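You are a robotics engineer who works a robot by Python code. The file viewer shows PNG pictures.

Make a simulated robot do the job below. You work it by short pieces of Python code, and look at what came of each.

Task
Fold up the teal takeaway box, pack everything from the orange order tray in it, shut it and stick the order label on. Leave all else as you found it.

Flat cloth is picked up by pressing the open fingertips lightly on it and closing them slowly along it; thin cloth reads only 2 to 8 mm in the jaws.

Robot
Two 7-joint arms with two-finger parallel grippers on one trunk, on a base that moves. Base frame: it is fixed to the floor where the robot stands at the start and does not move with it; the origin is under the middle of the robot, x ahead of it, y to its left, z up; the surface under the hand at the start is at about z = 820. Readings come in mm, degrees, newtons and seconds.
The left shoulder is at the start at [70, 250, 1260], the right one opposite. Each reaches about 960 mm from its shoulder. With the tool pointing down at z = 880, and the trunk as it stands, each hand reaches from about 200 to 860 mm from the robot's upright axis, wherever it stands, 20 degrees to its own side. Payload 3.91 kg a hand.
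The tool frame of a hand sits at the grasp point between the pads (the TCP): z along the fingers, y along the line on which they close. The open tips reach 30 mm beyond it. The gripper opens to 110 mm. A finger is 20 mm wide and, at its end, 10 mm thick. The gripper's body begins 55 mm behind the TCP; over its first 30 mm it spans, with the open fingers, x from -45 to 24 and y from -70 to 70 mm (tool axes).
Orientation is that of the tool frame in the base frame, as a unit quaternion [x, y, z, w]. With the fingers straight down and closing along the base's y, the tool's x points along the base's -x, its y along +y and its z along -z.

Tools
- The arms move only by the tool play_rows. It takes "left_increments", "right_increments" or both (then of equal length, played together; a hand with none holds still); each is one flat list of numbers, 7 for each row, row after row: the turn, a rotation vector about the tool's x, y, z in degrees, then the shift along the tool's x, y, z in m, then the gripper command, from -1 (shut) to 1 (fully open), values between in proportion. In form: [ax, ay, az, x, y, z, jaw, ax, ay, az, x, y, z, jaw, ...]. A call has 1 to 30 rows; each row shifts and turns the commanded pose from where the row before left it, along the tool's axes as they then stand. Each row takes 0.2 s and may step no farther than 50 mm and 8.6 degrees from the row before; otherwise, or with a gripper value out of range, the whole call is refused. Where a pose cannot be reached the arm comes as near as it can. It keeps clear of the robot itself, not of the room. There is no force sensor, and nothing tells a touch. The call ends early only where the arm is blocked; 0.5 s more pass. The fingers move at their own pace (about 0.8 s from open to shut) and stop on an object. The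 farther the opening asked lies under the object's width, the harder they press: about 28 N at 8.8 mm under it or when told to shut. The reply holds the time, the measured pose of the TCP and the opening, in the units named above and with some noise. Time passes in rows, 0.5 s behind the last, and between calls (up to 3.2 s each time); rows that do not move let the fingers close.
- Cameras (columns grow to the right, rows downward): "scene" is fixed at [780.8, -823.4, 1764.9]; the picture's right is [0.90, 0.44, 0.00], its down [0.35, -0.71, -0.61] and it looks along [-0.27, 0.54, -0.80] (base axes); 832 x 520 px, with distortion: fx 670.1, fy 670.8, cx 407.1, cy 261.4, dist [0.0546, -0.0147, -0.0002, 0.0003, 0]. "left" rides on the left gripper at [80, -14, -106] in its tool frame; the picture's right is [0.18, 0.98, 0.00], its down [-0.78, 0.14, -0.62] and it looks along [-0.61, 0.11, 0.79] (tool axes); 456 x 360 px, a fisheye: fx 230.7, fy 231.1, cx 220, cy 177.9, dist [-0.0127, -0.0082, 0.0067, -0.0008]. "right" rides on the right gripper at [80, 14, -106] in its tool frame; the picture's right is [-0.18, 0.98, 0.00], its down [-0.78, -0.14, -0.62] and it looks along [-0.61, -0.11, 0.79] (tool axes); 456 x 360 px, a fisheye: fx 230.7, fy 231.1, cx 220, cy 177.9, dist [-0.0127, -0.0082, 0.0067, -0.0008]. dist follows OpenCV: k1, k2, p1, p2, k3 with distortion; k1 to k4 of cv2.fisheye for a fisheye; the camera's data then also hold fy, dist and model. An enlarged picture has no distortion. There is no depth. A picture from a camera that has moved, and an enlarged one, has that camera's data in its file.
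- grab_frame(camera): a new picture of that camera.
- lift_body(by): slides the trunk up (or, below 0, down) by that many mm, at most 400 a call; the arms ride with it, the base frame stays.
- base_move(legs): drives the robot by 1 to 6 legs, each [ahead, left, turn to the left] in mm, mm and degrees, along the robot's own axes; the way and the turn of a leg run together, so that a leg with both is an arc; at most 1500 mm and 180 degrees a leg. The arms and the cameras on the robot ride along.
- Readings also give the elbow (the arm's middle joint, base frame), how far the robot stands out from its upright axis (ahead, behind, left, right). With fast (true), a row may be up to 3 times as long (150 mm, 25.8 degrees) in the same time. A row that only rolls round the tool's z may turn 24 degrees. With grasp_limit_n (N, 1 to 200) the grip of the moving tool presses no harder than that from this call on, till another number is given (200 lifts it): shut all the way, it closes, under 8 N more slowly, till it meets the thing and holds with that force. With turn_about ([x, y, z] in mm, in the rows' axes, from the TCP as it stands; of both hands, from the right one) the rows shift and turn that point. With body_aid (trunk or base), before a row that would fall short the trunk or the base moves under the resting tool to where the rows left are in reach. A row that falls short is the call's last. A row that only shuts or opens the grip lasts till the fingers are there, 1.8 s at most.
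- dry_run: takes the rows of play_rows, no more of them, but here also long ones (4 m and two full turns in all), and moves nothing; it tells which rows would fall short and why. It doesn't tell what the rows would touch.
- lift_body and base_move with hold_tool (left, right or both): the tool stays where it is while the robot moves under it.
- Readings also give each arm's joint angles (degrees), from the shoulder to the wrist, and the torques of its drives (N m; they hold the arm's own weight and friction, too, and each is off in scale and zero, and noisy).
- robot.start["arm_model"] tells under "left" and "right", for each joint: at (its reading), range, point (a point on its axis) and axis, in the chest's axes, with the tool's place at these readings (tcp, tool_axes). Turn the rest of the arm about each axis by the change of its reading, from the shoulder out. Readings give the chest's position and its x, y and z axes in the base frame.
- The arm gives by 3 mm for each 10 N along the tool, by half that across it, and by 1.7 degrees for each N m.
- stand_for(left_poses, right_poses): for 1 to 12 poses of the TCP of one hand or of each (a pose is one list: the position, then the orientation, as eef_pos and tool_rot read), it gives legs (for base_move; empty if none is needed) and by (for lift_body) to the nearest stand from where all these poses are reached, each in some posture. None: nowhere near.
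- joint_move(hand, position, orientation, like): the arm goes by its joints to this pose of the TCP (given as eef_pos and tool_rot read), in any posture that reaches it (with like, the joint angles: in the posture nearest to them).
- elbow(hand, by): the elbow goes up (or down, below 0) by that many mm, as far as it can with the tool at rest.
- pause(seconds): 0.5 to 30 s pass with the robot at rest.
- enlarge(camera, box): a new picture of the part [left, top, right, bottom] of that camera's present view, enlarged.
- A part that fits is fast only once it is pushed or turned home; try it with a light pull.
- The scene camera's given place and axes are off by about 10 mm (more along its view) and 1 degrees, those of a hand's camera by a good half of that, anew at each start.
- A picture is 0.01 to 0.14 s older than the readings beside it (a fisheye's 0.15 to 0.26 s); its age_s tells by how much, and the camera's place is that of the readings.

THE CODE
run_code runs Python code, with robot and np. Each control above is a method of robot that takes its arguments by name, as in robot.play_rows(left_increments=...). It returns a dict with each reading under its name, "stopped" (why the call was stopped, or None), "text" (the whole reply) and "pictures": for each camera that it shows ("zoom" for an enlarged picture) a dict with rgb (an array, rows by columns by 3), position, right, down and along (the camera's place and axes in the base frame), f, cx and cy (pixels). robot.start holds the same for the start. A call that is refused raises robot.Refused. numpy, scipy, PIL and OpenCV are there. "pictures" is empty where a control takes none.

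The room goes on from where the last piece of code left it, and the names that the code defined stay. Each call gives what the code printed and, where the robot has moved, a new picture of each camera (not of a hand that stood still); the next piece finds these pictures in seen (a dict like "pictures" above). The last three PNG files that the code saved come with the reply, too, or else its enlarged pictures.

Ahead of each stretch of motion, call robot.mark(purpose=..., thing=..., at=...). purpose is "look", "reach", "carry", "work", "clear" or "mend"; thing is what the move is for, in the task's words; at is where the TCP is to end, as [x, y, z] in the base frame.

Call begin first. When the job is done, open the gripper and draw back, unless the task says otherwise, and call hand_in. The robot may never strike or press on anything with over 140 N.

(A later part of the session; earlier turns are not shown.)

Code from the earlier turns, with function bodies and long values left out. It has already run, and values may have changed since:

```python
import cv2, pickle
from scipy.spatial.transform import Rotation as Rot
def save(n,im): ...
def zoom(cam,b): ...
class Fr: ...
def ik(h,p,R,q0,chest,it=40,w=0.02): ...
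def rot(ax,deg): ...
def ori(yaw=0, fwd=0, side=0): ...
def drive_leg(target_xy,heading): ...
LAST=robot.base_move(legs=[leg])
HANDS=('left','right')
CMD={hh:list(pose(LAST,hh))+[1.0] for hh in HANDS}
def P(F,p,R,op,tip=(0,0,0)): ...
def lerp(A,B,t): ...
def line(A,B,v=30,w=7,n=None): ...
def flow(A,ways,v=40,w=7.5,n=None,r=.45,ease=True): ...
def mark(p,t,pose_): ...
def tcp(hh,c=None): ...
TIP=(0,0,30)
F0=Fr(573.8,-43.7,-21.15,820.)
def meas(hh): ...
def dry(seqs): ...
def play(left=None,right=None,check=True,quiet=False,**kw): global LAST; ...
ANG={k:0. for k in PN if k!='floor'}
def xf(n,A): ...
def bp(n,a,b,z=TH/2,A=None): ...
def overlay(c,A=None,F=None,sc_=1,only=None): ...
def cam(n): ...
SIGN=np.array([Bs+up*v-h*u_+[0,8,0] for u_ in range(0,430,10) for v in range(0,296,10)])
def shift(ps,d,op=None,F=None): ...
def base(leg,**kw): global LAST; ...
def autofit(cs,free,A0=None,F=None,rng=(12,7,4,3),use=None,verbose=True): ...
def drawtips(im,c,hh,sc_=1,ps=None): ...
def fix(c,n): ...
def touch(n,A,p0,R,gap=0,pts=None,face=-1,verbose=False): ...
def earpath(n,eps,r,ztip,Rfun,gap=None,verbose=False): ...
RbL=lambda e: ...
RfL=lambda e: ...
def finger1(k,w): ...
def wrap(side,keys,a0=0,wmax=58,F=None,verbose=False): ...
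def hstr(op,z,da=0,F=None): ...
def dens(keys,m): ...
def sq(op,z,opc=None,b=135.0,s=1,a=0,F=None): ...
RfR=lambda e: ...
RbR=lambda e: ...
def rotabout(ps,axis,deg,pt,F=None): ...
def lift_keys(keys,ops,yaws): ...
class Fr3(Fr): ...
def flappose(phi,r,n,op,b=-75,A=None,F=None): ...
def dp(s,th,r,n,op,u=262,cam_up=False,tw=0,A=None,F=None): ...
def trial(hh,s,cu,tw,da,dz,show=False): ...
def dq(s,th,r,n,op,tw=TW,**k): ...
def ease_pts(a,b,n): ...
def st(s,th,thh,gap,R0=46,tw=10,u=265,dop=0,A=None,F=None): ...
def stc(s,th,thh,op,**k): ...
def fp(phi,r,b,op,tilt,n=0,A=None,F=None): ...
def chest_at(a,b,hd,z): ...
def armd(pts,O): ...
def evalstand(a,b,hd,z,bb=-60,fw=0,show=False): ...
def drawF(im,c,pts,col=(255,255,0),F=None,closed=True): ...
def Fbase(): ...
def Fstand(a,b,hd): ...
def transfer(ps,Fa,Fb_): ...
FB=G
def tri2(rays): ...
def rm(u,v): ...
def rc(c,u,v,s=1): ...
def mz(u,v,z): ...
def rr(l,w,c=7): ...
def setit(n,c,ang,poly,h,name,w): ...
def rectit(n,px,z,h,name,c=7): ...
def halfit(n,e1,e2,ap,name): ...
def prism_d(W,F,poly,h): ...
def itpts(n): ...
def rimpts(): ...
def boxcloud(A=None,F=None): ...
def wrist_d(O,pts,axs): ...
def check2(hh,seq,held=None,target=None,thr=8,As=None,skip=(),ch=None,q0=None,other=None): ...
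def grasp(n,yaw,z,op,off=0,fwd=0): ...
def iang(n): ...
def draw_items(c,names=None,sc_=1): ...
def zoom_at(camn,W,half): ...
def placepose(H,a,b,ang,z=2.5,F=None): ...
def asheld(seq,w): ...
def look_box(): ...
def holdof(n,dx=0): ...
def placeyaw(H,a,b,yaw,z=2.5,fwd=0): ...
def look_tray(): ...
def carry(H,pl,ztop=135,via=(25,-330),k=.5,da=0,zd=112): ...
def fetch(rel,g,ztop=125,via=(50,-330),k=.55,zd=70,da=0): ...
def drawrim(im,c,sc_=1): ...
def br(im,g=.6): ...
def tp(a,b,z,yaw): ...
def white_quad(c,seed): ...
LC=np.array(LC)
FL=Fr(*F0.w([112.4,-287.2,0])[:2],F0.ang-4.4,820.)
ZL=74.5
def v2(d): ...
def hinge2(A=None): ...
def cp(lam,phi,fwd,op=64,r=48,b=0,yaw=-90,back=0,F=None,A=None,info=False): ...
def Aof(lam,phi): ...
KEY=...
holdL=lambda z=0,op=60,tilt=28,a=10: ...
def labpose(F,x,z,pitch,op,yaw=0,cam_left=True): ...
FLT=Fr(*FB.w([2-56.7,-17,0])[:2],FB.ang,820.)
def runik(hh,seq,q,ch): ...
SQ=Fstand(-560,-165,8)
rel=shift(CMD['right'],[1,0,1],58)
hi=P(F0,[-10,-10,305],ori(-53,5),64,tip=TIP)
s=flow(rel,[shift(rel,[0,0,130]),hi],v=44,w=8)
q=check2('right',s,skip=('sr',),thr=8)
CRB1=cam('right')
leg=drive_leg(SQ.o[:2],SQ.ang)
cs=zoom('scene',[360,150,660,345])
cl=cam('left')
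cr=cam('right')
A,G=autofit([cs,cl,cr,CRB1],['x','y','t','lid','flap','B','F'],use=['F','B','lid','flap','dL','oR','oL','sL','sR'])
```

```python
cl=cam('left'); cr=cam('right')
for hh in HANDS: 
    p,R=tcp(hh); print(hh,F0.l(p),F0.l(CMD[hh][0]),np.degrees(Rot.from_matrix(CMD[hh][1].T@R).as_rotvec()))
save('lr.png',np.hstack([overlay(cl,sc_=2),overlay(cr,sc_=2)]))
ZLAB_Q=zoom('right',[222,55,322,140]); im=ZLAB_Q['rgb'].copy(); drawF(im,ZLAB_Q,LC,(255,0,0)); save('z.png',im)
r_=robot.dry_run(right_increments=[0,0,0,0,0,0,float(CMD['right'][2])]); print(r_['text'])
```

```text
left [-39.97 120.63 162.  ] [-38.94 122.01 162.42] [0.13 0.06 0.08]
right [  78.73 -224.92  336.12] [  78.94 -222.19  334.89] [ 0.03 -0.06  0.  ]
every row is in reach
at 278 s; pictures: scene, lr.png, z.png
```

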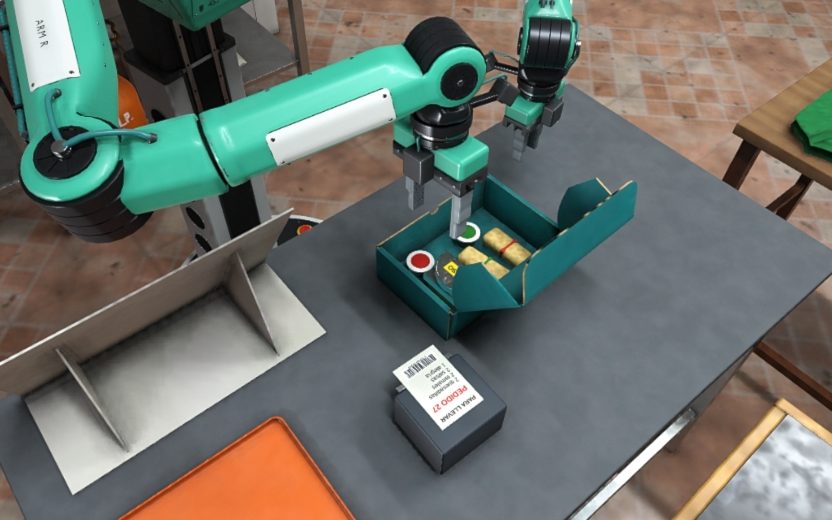

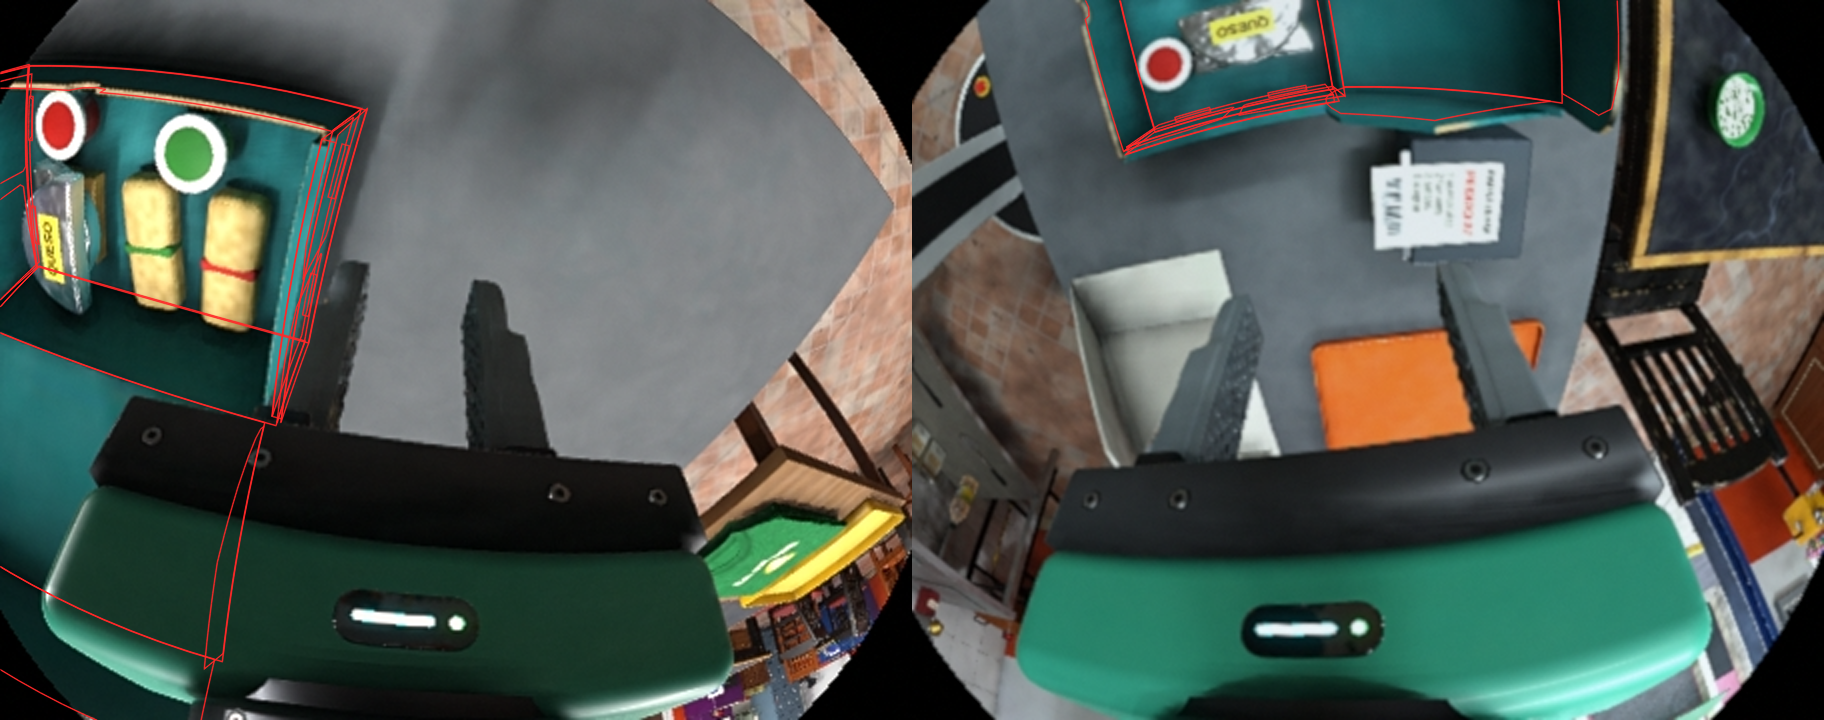

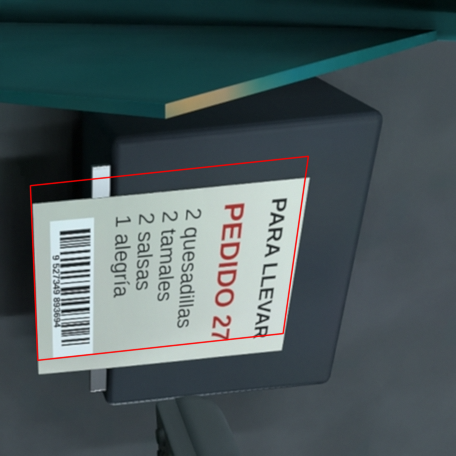

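```python
for hh in HANDS:
    p,R=meas(hh); CMD[hh][0][:2]=(CMD[hh][0][:2]+p[:2])/2
BR=-15
preL=holdL(z=12)
sL=flow(CMD['left'],[lerp(shift(CMD['left'],[0,0,0]),shift(preL,[0,12,25]),.8),preL],v=30,w=8,n=15)
st0=cp(51,51,12,b=BR,back=12)
over=shift(st0,[2,0,50])
sR=flow(CMD['right'],[shift(over,[-45,-25,4]),over,st0],v=30,w=8,n=15,r=.35)
check2('left',sL,other=sR,thr=9); q=check2('right',sR,other=sL,thr=9)
from scipy.interpolate import PchipInterpolator as PI
K=np.array(KEY,float); fphi=PI(K[:,0],K[:,1]); ffwd=PI(K[:,0],K[:,2])
lams=[51,54,60,68,77,86,95,104,112,120,127,133,138,142,145.5,148]
sC=[cp(l_,float(fphi(l_)),float(ffwd(l_)),b=BR) for l_ in lams]; AC=[Aof(l_,float(fphi(l_))) for l_ in lams]
check2('right',sC,As=AC,q0=q,other=[holdL()],thr=9)
check2('left',[holdL()]*len(AC),As=AC,thr=9,skip=('sL','oL'))
print(dry({'left':sL,'right':sR+sC}))
```

```text
left 15 rows; q end [ 58  38 -77  81  92 -65 -65] max dq 10.0 q7 -65.0 55.0
   right ('f-', 'flap') [(13, 7.5), (14, 2.6)]
   right 15 rows; q end [  84    3  -85   41 -106   80  -42] max dq 8.0 q7 -42.0 -24.0
   right ('f-', 'flap') [(0, -0.5), '..', (1, -1.2), '..', (15, 0.0)]
   right ('f+', 'lid') [(11, 5.3), '..', (14, 1.2), '..', (15, 1.2)]
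   right 16 rows; q end [  75   17 -102  100 -122   79    9] max dq 7.0 q7 -39.0 9.0
   left ('f+', 'iL') [(0, 2.9), '..', (0, 2.9), '..', (15, 2.9)]
   left ('f-', 'iL') [(0, 2.9), '..', (0, 2.9), '..', (15, 2.9)]
   left ('f+', 'dL') [(7, 6.7), '..', (9, 3.9), '..', (15, 4.0)]
   left ('f-', 'dL') [(11, 7.4), '..', (12, 3.8), '..', (15, 3.8)]
   left 16 rows; q end [ 57  37 -77  80  91 -64 -65] max dq 0.0 q7 -66.0 -65.0
True
at 278 s; pictures: scene
```

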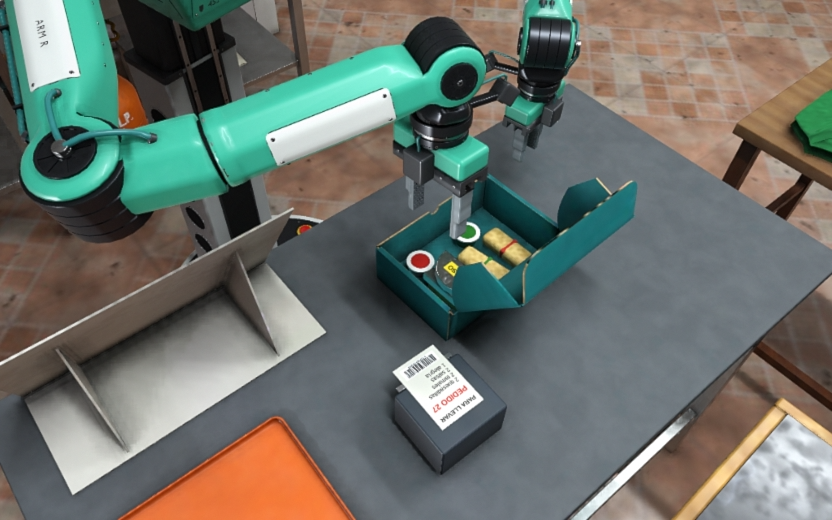

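```python
preL=shift(holdL(z=12),[0,1,0])
sL=flow(CMD['left'],[lerp(CMD['left'],shift(preL,[0,12,25]),.8),preL],v=30,w=8,n=15)
st0=cp(51,51,12,b=BR,back=20); over=shift(st0,[2,0,48])
sR=flow(CMD['right'],[shift(over,[-45,-25,4]),over,st0],v=30,w=8,n=15,r=.35)
q=check2('right',sR,other=sL,thr=9)
mark('reach','lid of the teal takeaway box',st0)
play(left=sL,right=sR,grasp_limit_n=200)
cs=zoom('scene',[360,100,700,345]); cl=cam('left'); cr=cam('right')
zl=zoom('left',[130,60,310,240])
save('lr.png',np.hstack([drawtips(overlay(cl,sc_=2),cl,'left',2),drawtips(overlay(cr,sc_=2),cr,'right',2)]))
save('z.png',drawtips(overlay(zl,sc_=2,only=['sL','oL']),zl,'left',2)); save('s.png',overlay(cs))
```

```text
right 15 rows; q end [  84    1  -85   37 -106   80  -44] max dq 9.0 q7 -44.0 -24.0
left at [ 10.29 148.56 121.33] err [ 0.29 -3.17  0.75] [ 0.05 -0.08  0.08] | read [  9.09 149.26 119.8 ] open 59.8 
    q [ 58.  38. -77.  82.  92. -64. -65.] elbow [-309.  423.  372.] tq [22.62, 4.24, 7.75, 3.43, 0.24, -0.43, -0.25]
right at [242.92 -18.31 304.56] err [-1.95 -3.31  1.37] [-0.04  0.09 -0.26] | read [242.44 -15.79 303.9 ] open 63.6 
    q [  82.    2.  -77.   40. -114.   83.  -44.] elbow [ -72. -274.  489.] tq [28.93, -1.19, 6.07, 2.75, 0.09, -0.37, -0.17]
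at 282 s; pictures: scene, right, left, lr.png, z.png, s.png
```

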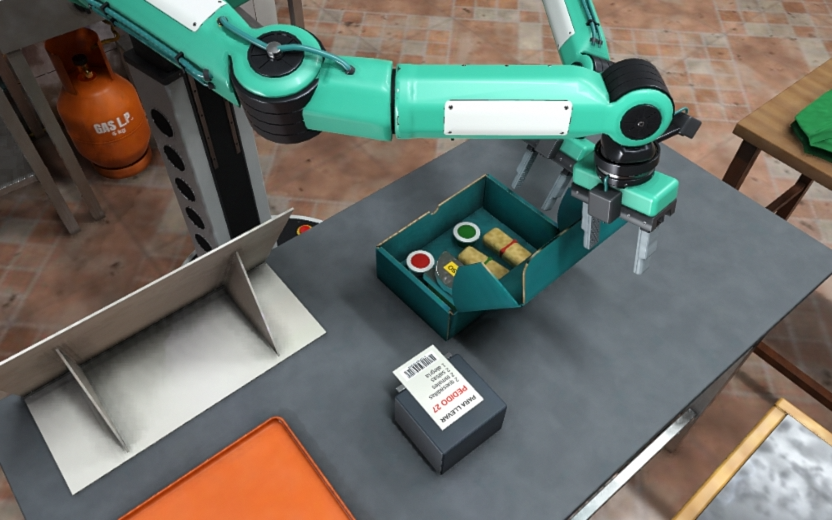

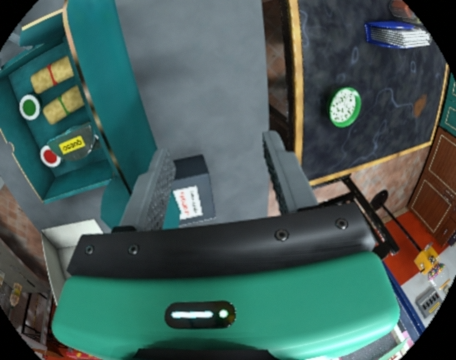

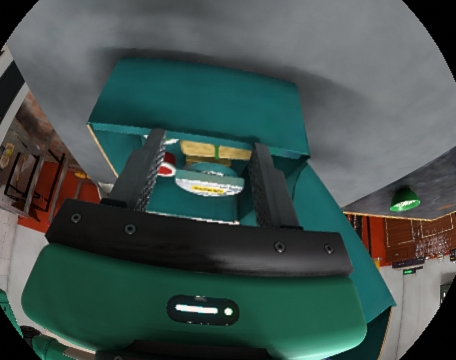

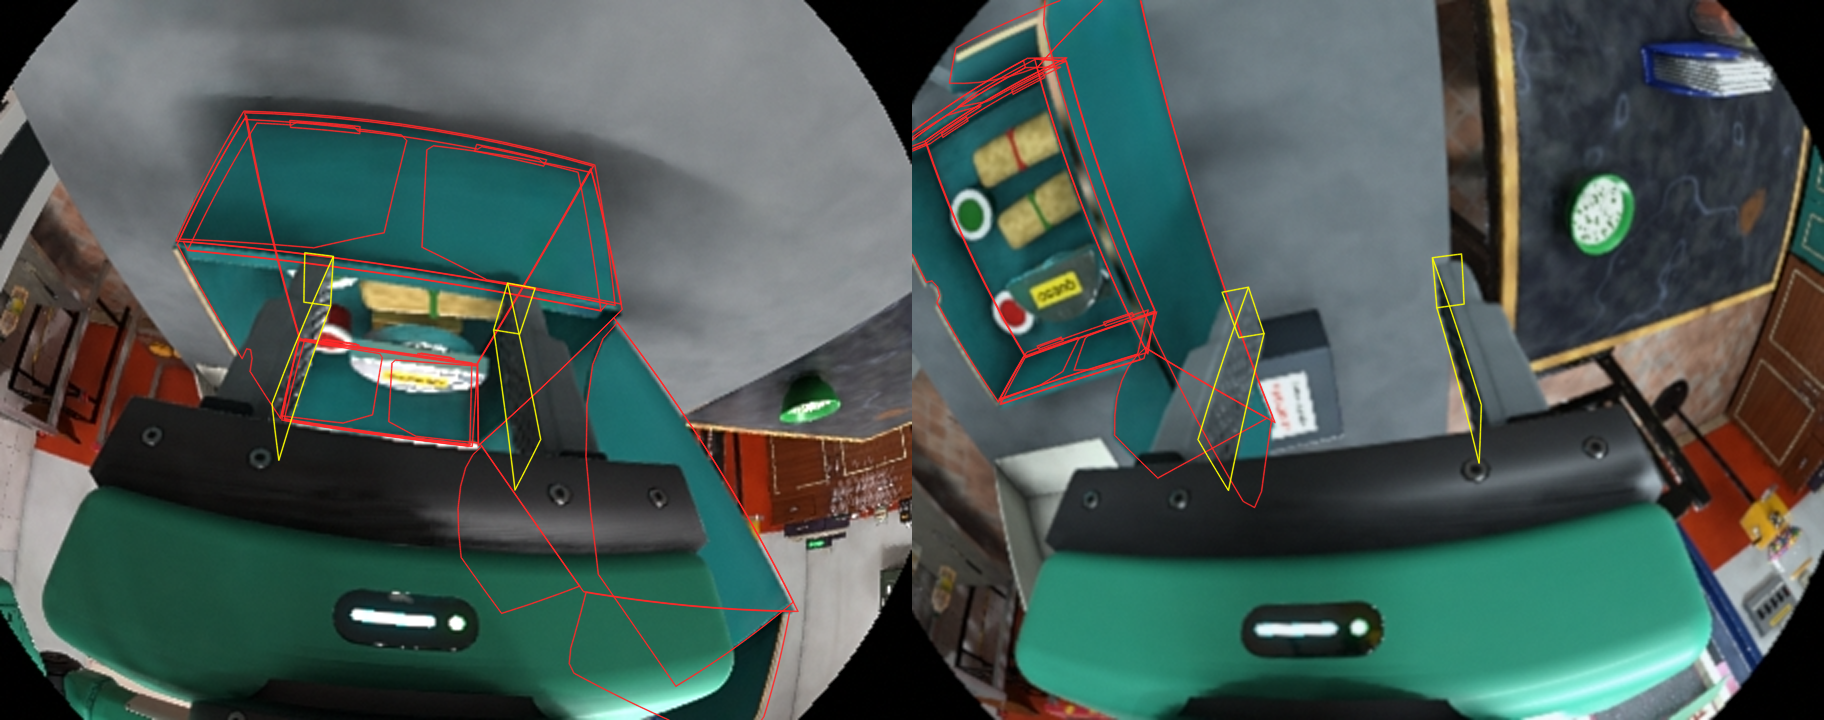

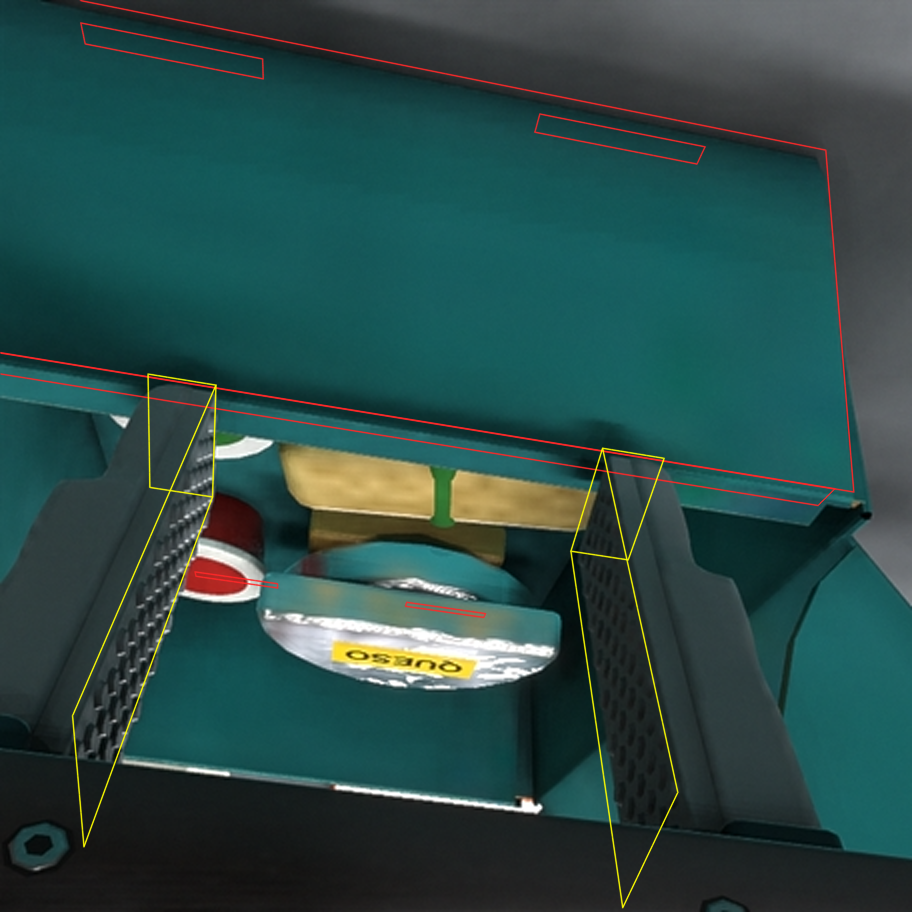

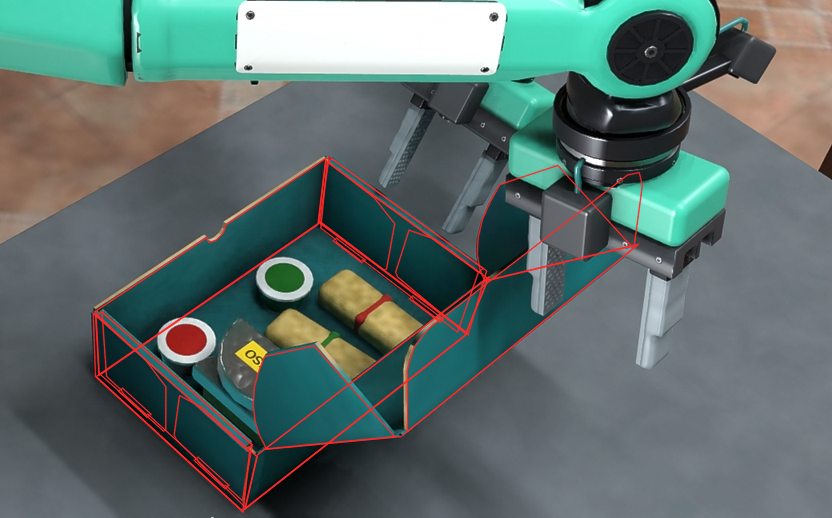

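```python
pressL=shift(CMD['left'],[0,1,-19])
sL=[shift(CMD['left'],[0,1,-8]),shift(CMD['left'],[0,1,-14]),pressL]
lams=[51,54,60,68,77,86,95,104,112,119,123,125]
sC=[cp(51,51,12,b=BR,back=12)]+[cp(l_,float(fphi(l_)),float(ffwd(l_)),b=BR) for l_ in lams]
mark('work','lid of the teal takeaway box',sC[-1])
play(left=sL,right=sC)
def look_lid(A0,free=('lid','flap')):
    cs=zoom('scene',[340,120,620,350]); cl=cam('left'); cr=cam('right')
    A,G=autofit([cs,cl,cr],list(free),A0=A0,use=['lid','flap','dL','dR','F','B'],rng=(9,5,3))
    print('lam',A['lid']+A['B'])
    o_=['lid','flap','dL','dR','F']
    save('lr.png',np.hstack([overlay(cl,A,G,2,only=o_),overlay(cr,A,G,2,only=o_)])); save('s.png',np.hstack([cs['rgb'],overlay(cs,A,G,only=o_)]))
    return A,G,cs,cl,cr
A,G,cs,cl,cr=look_lid(Aof(125,float(fphi(125))))
```

```text
left at [  9.   148.39 109.19] err [-1.   -4.34  7.61] [ 0.07 -0.59 -0.02] | read [  9.55 150.52 108.1 ] open 59.7 
    q [ 57.  37. -77.  80.  92. -64. -66.] elbow [-305.  416.  363.] tq [14.05, 5.5, 2.19, 1.31, -0.77, -0.72, -0.45]
right at [-20.1  -19.07 243.3 ] err [-4.51 -4.07  3.73] [-0.   -0.29 -0.16] | read [-19.95 -17.74 243.  ] open 63.7 
    q [  68.   17.  -79.   95. -114.   96.   -6.] elbow [ -90. -383.  401.] tq [22.75, -1.29, 8.79, 2.88, -0.01, -0.4, -0.14]
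{'lid': 39.5, 'flap': 67.5} n 218 med 1.21
lam 125.21615068143056
at 285 s; pictures: scene, right, left, lr.png, s.png
```

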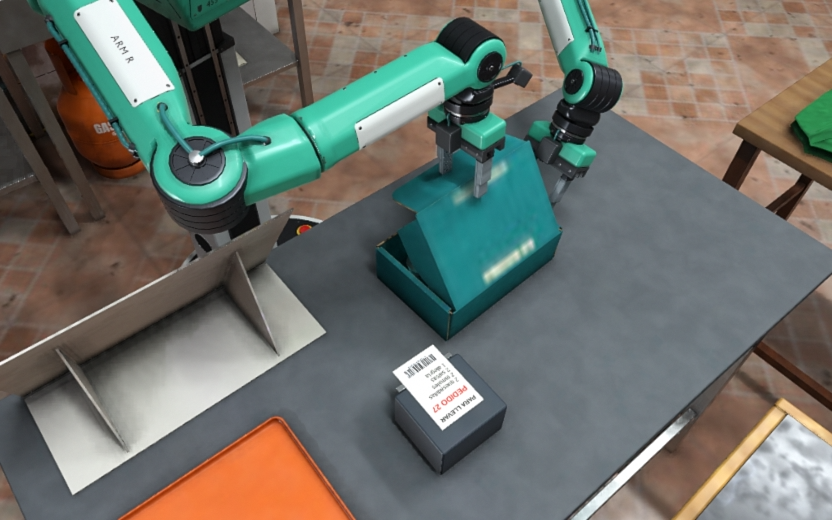

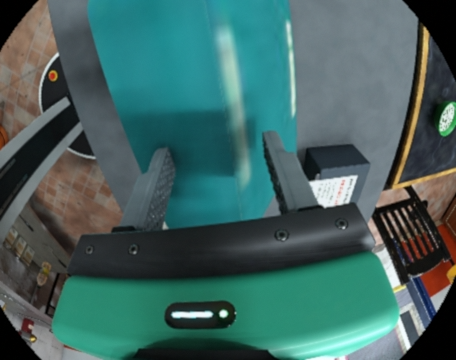

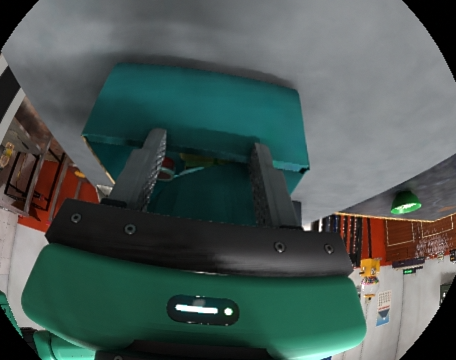

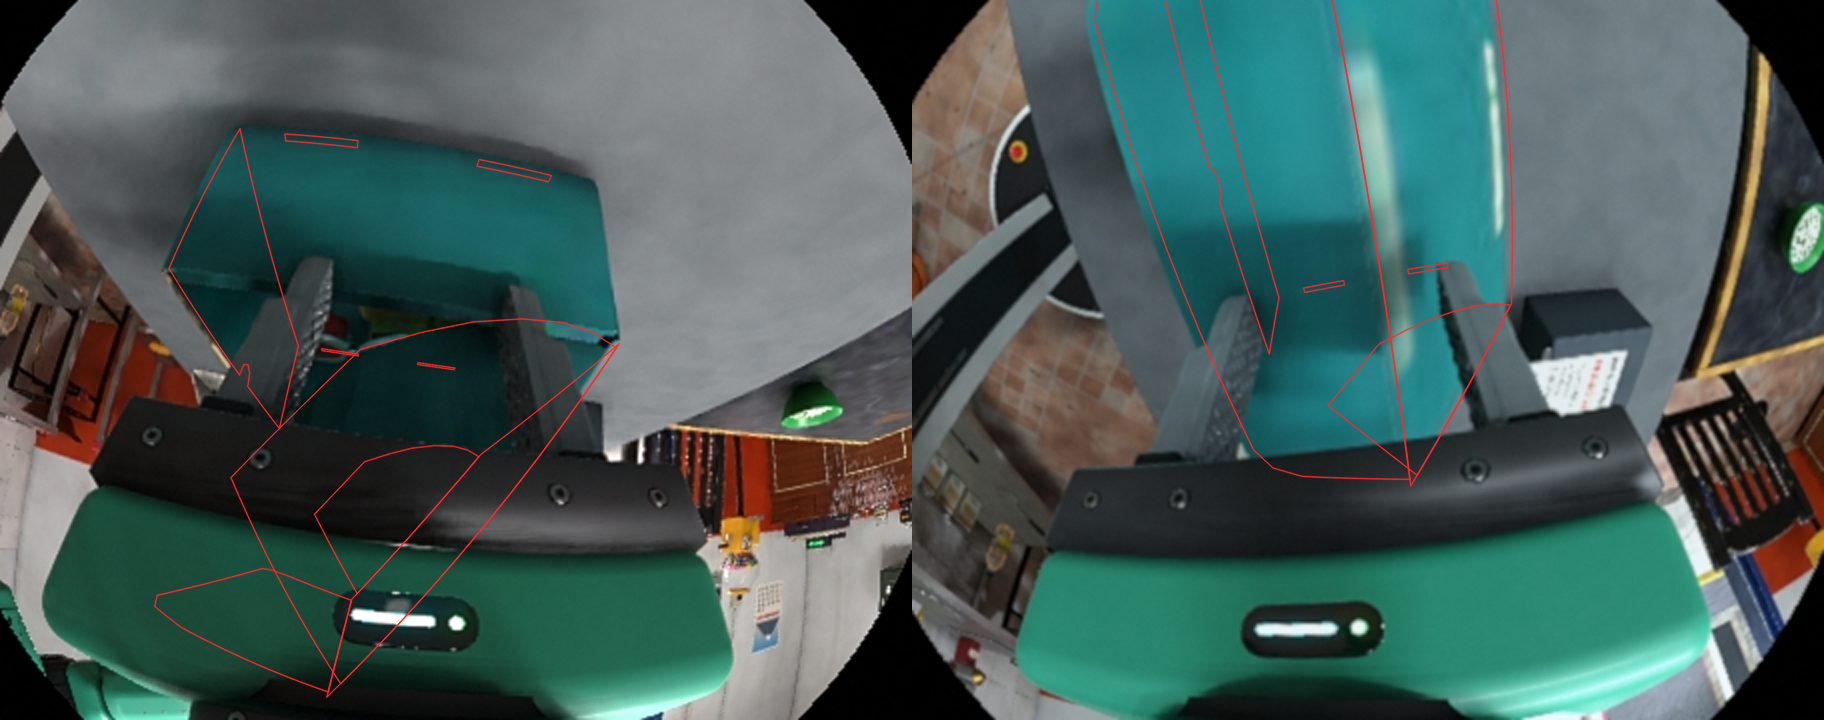

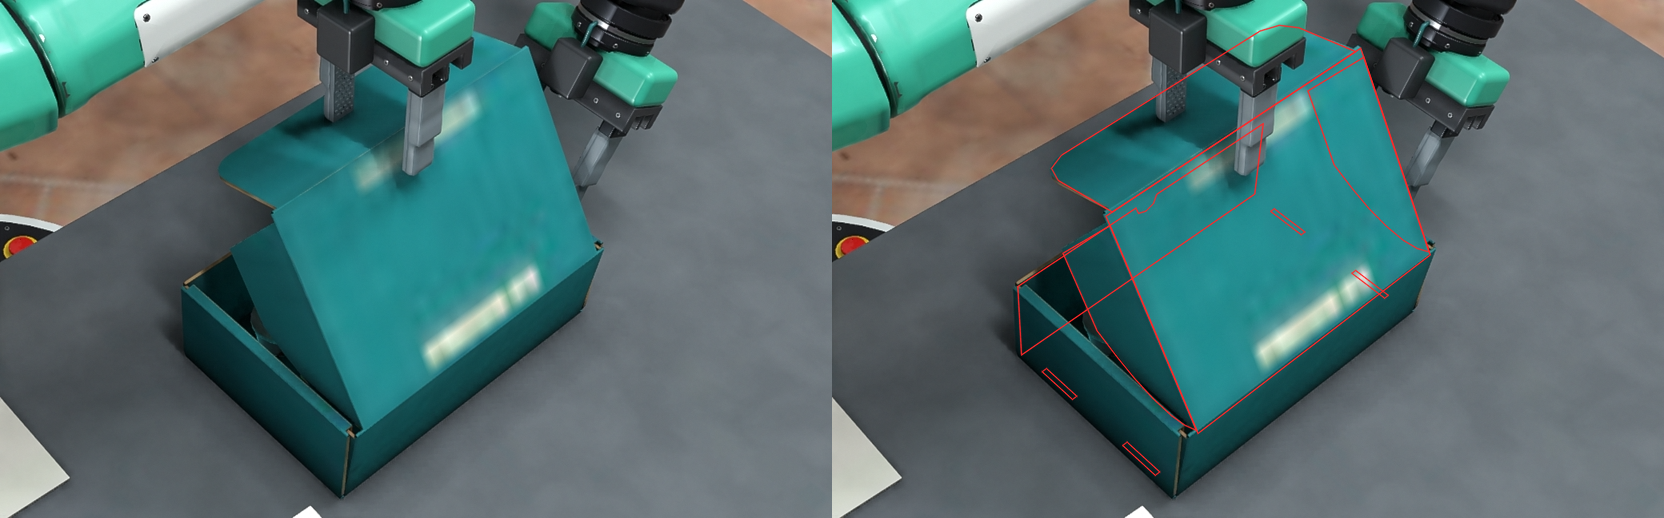

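```python
ER=np.array([4.,0,-3.])
lams=[127,131,135.5,140,143.5,146.5,148]
sC=[shift(cp(l_,float(fphi(l_)),float(ffwd(l_)),b=BR),ER*min(1,(i+1)/3)) for i,l_ in enumerate(lams)]
mark('work','lid of the teal takeaway box',sC[-1])
play(right=sC)
A,G,cs,cl,cr=look_lid(Aof(148,103),free=('lid','flap','B','x','y'))
R_,t_=xf('flap',A); print('flap tip',G.l(G.w(R_@[411,0,0]+t_)),'hinge',hinge2(A))
zl=zoom('left',[50,95,150,215]); zs=zoom('scene',[365,200,445,290]); save('z.png',np.hstack([br(zl['rgb'],.7),br(zs['rgb'],.7)[:456]]))
```

```text
left at [  9.01 148.5  109.26] err [-0.99 -4.23  7.68] [ 0.05 -0.57 -0.03] | read [  9.52 150.61 108.1 ] open 59.5 
    q [ 57.  37. -77.  80.  92. -64. -66.] elbow [-305.  416.  362.] tq [14.46, 4.63, 2.12, 1.33, -0.65, -0.85, -0.44]
right at [-43.85 -17.8  166.35] err [-3.9  -2.8   2.57] [ 0.34  0.   -0.11] | read [-45.63 -17.82 167.1 ] open 64.5 
    q [  63.   18.  -87.  100. -131.   89.    1.] elbow [-106. -389.  365.] tq [21.87, 0.36, 8.85, 2.59, -1.19, -0.18, -0.11]
{'lid': 60.3, 'flap': 109.0, 'B': 88.1, 'x': -1.1, 'y': 2.3} n 261 med 0.59
lam 148.4493469173875
flap tip [-72.6   -0.    98.94] hinge [89.13 82.21]
at 287 s; pictures: scene, right, lr.png, s.png, z.png
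```

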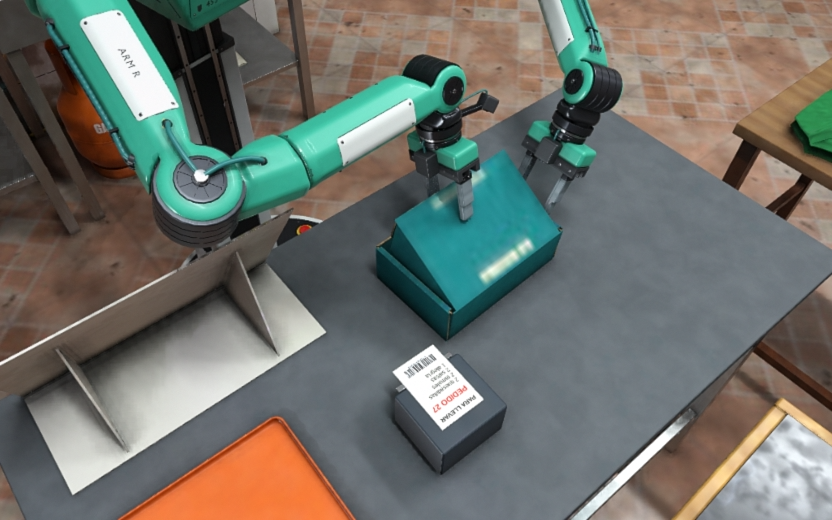

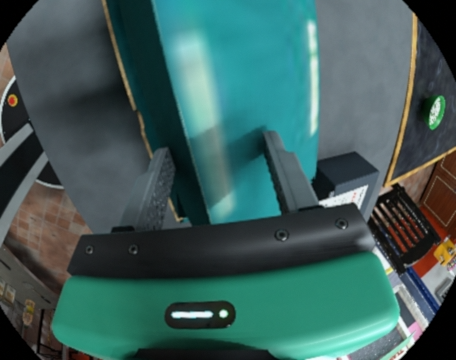

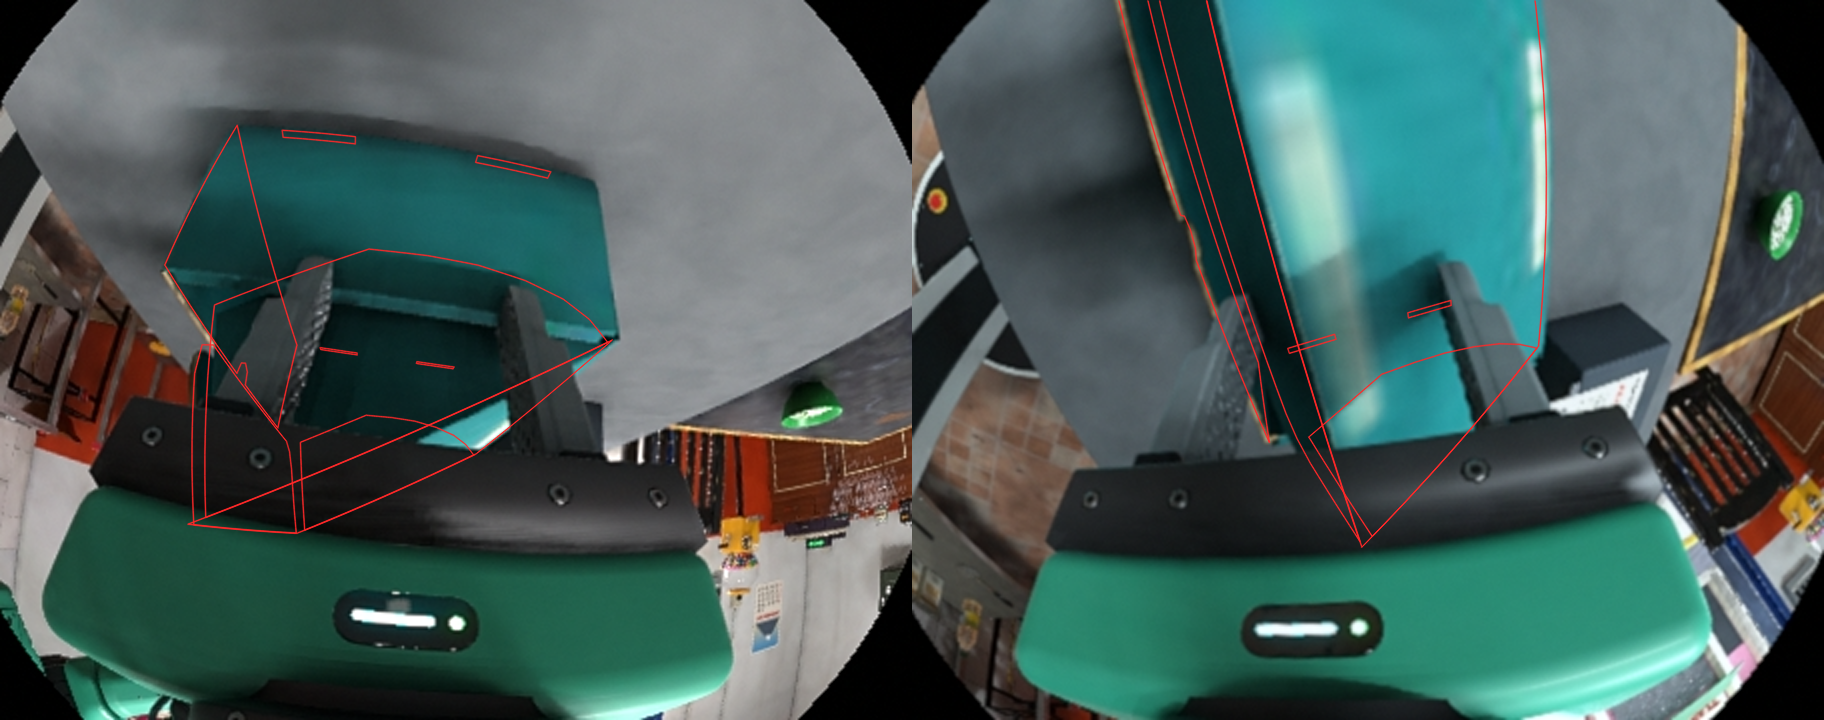

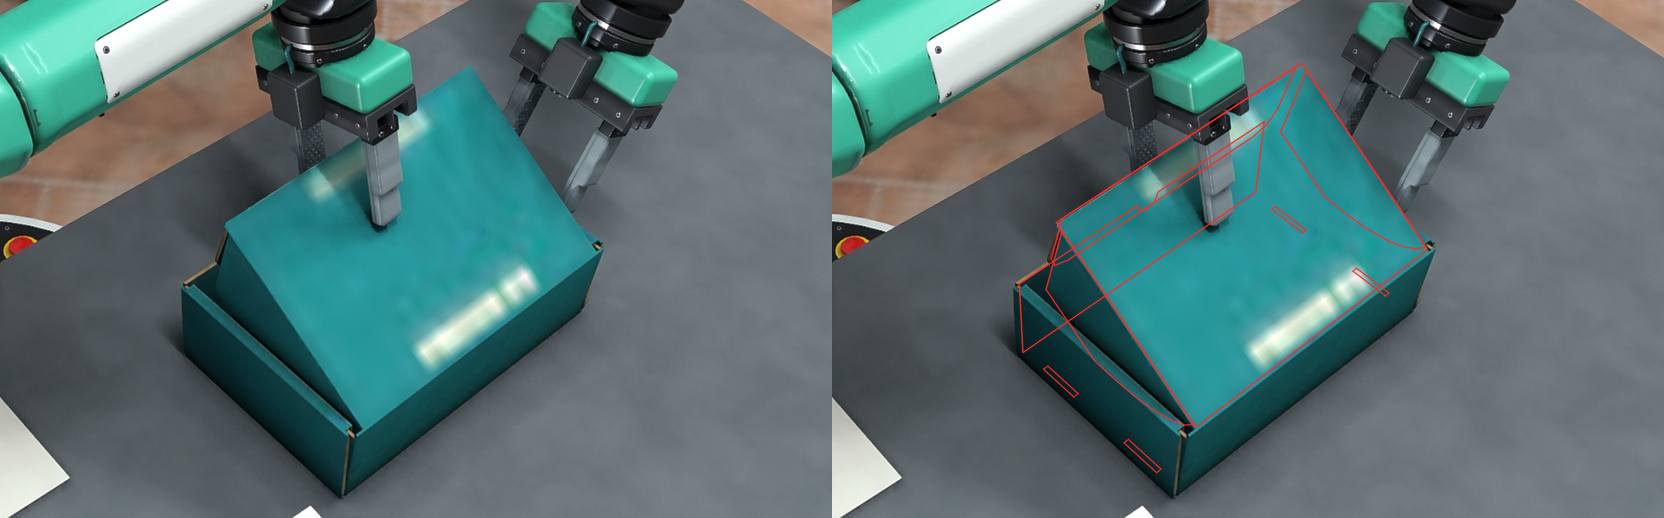

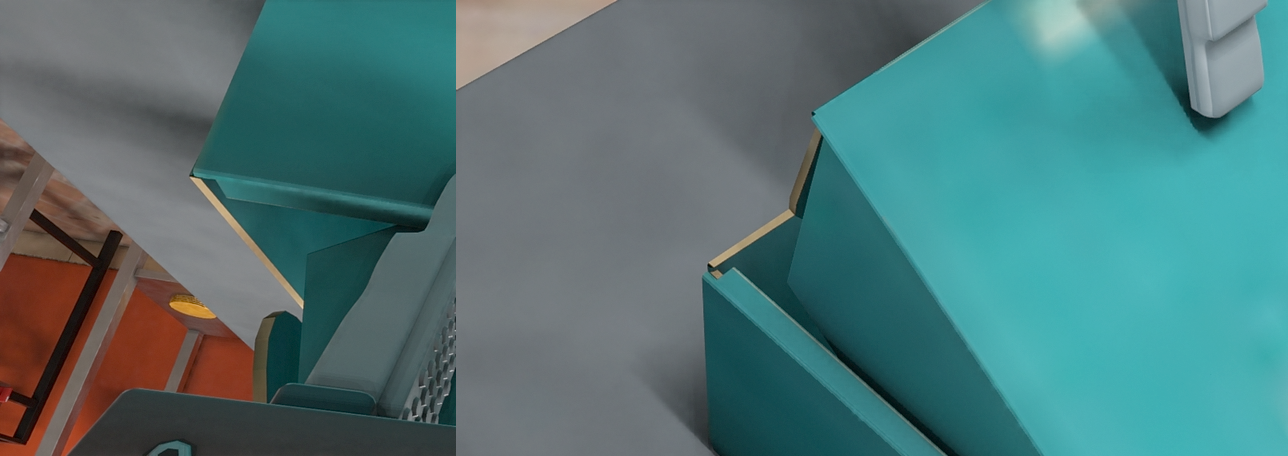

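```python
sC=[shift(cp(l_,p_,f_,b=BR),ER) for l_,p_,f_ in ((150,103,17),(153.5,103,20.5),(157,102.5,23.5),(159.5,101.5,25))]
mark('work','lid of the teal takeaway box',sC[-1])
play(right=sC)
A,G,cs,cl,cr=look_lid(Aof(159.5,103),free=('lid','flap','B'))
R_,t_=xf('flap',A); print('flap tip',R_@[411,0,0]+t_,'hinge',hinge2(A))
zl=zoom('left',[50,95,150,215]); zr=zoom('right',[70,0,190,120]); save('z.png',np.hstack([br(zl['rgb'],.7),br(zr['rgb'],.7)]))
```

```text
left at [  9.04 148.4  109.27] err [-0.96 -4.33  7.69] [ 0.05 -0.58 -0.04] | read [  9.52 150.61 108.1 ] open 59.5 
    q [ 57.  37. -77.  80.  92. -64. -66.] elbow [-306.  420.  363.] tq [14.16, 5.53, 2.09, 1.41, -0.74, -0.72, -0.43]
right at [-57.99 -19.06 136.34] err [-3.79 -4.06  1.69] [ 0.51  0.37 -0.11] | read [-59.36 -17.67 135.6 ] open 64.1 
    q [  61.   17.  -93.  103. -144.   88.    8.] elbow [-114. -385.  349.] tq [21.19, 0.11, 8.9, 3.52, -1.12, -0.07, -0.07]
{'lid': 71.5, 'flap': 109.9, 'B': 87.8} n 296 med 1.05
lam 159.29108130405388
flap tip [-71.24   0.    68.15] hinge [89.55 82.19]
at 288 s; pictures: scene, right, lr.png, s.png, z.png
```

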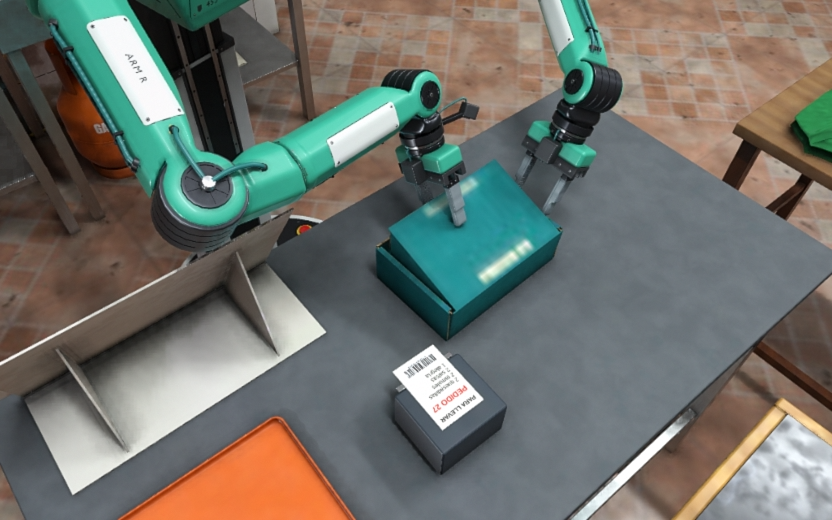

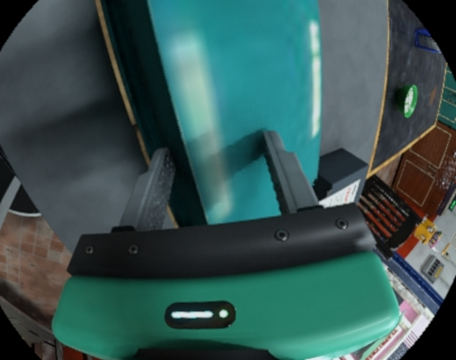

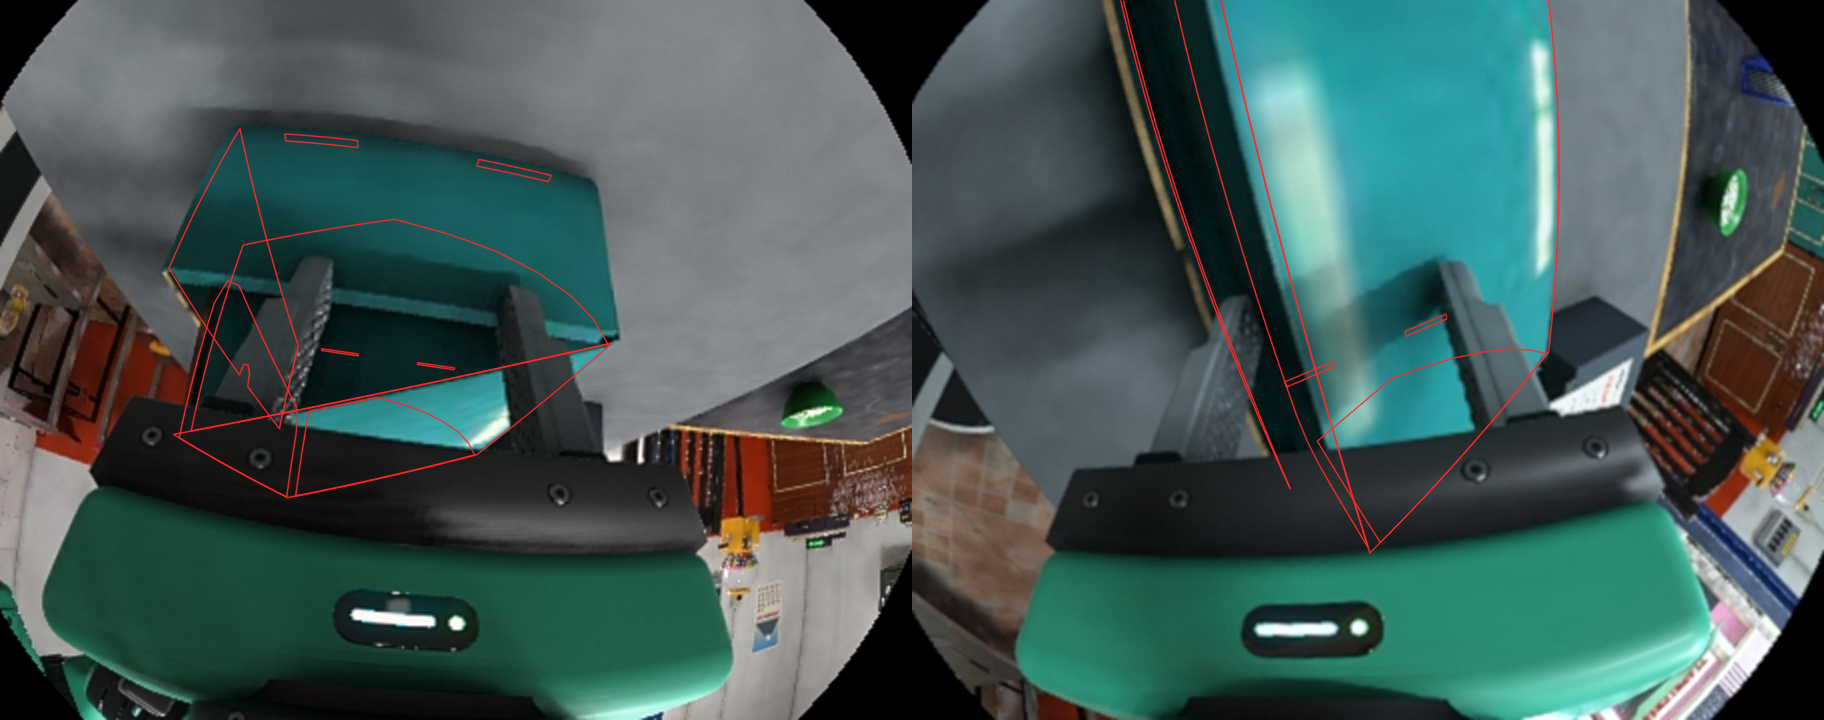

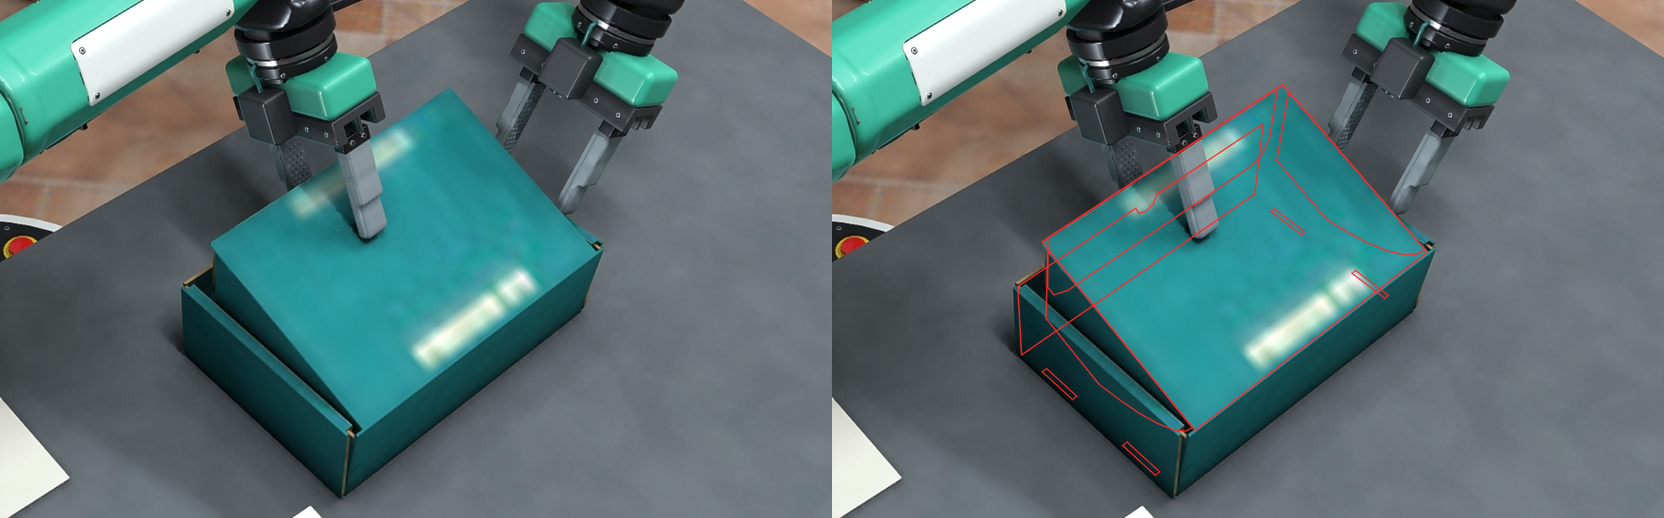

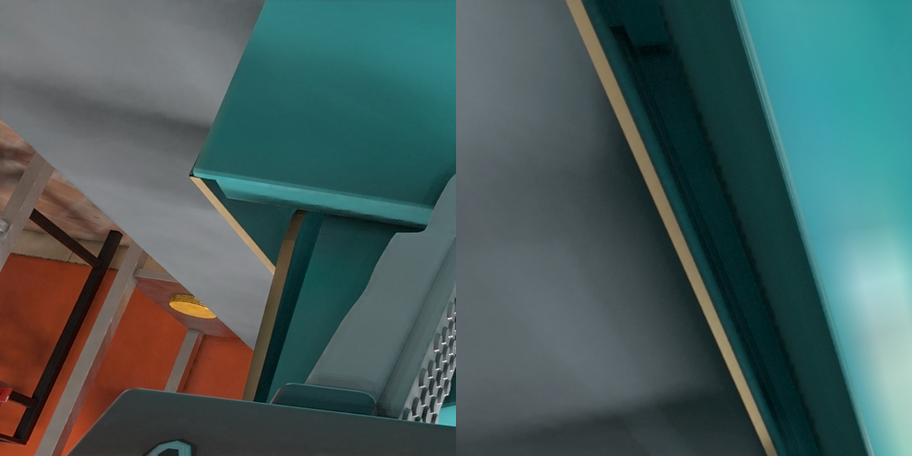

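```python
def fz(lam,fwd,op,s=118,b=BR,dz=0):
    h=hinge2(); y=v2(fwd); no=v2(lam-90); k=h+s*v2(lam)+(1.25+max(0,-10*(y@no)))*no; ctr=k-op/2*y
    return P(FB,[ctr[0],b,ctr[1]+dz],ori(-90,fwd),op,tip=TIP)
print(FB.l(fz(159.5,25,64)[0])+ER,FB.l(CMD['right'][0]))
plan=[(160,19,76),(162,12,88),(166,7,88),(171,4,88),(176,2,88),(180,1,88),(182,1,88)]
sD=[shift(fz(*p),[2,0,-2.5]) for p in plan]
check2('right',sD,As=[Aof(p[0],94-(p[0]-160)*.5) for p in plan],thr=9,other=[CMD['left']])
mark('work','lid of the teal takeaway box',sD[-1])
play(right=sD)
A,G,cs,cl,cr=look_lid(Aof(180,84),free=('lid','B'))
zl=zoom('left',[50,95,150,215]); zs=zoom('scene',[365,220,445,290]); save('z.png',np.hstack([br(zl['rgb'],.7),br(zs['rgb'],.7)[:456]]))
```

```text
[-55.22 -15.   135.18] [-54.2  -15.   134.65]
   right ('f+', 'lid') [(0, -0.8), '..', (4, -1.1), '..', (6, -0.1)]
   right ('f-', 'flap') [(0, 6.9)]
   right ('arm', 'sign') [(5, 30), (6, 30)]
   right 7 rows; q end [  61   16  -91   91 -119   82   -4] max dq 8.0 q7 -4.0 5.0
left at [  9.03 148.49 109.19] err [-0.97 -4.24  7.61] [ 0.04 -0.59 -0.03] | read [  9.52 150.61 108.  ] open 59.5 
    q [ 57.  37. -77.  80.  92. -64. -66.] elbow [-306.  420.  363.] tq [14.32, 5.04, 2.1, 1.52, -0.65, -0.96, -0.45]
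right at [-70.31 -18.47 109.27] err [-2.36 -3.47  3.21] [-0.41  0.09 -0.14] | read [-71.09 -16.3  110.2 ] open 88.0 
    q [  58.   17.  -86.   93. -122.   86.   -4.] elbow [-124. -387.  337.] tq [18.18, 0.25, 6.57, 3.56, 0.12, -0.27, -0.05]
{'lid': 94.4, 'B': 87.0} n 243 med 1.36
lam 181.4037584893333
at 290 s; pictures: scene, right, lr.png, s.png, z.png
```

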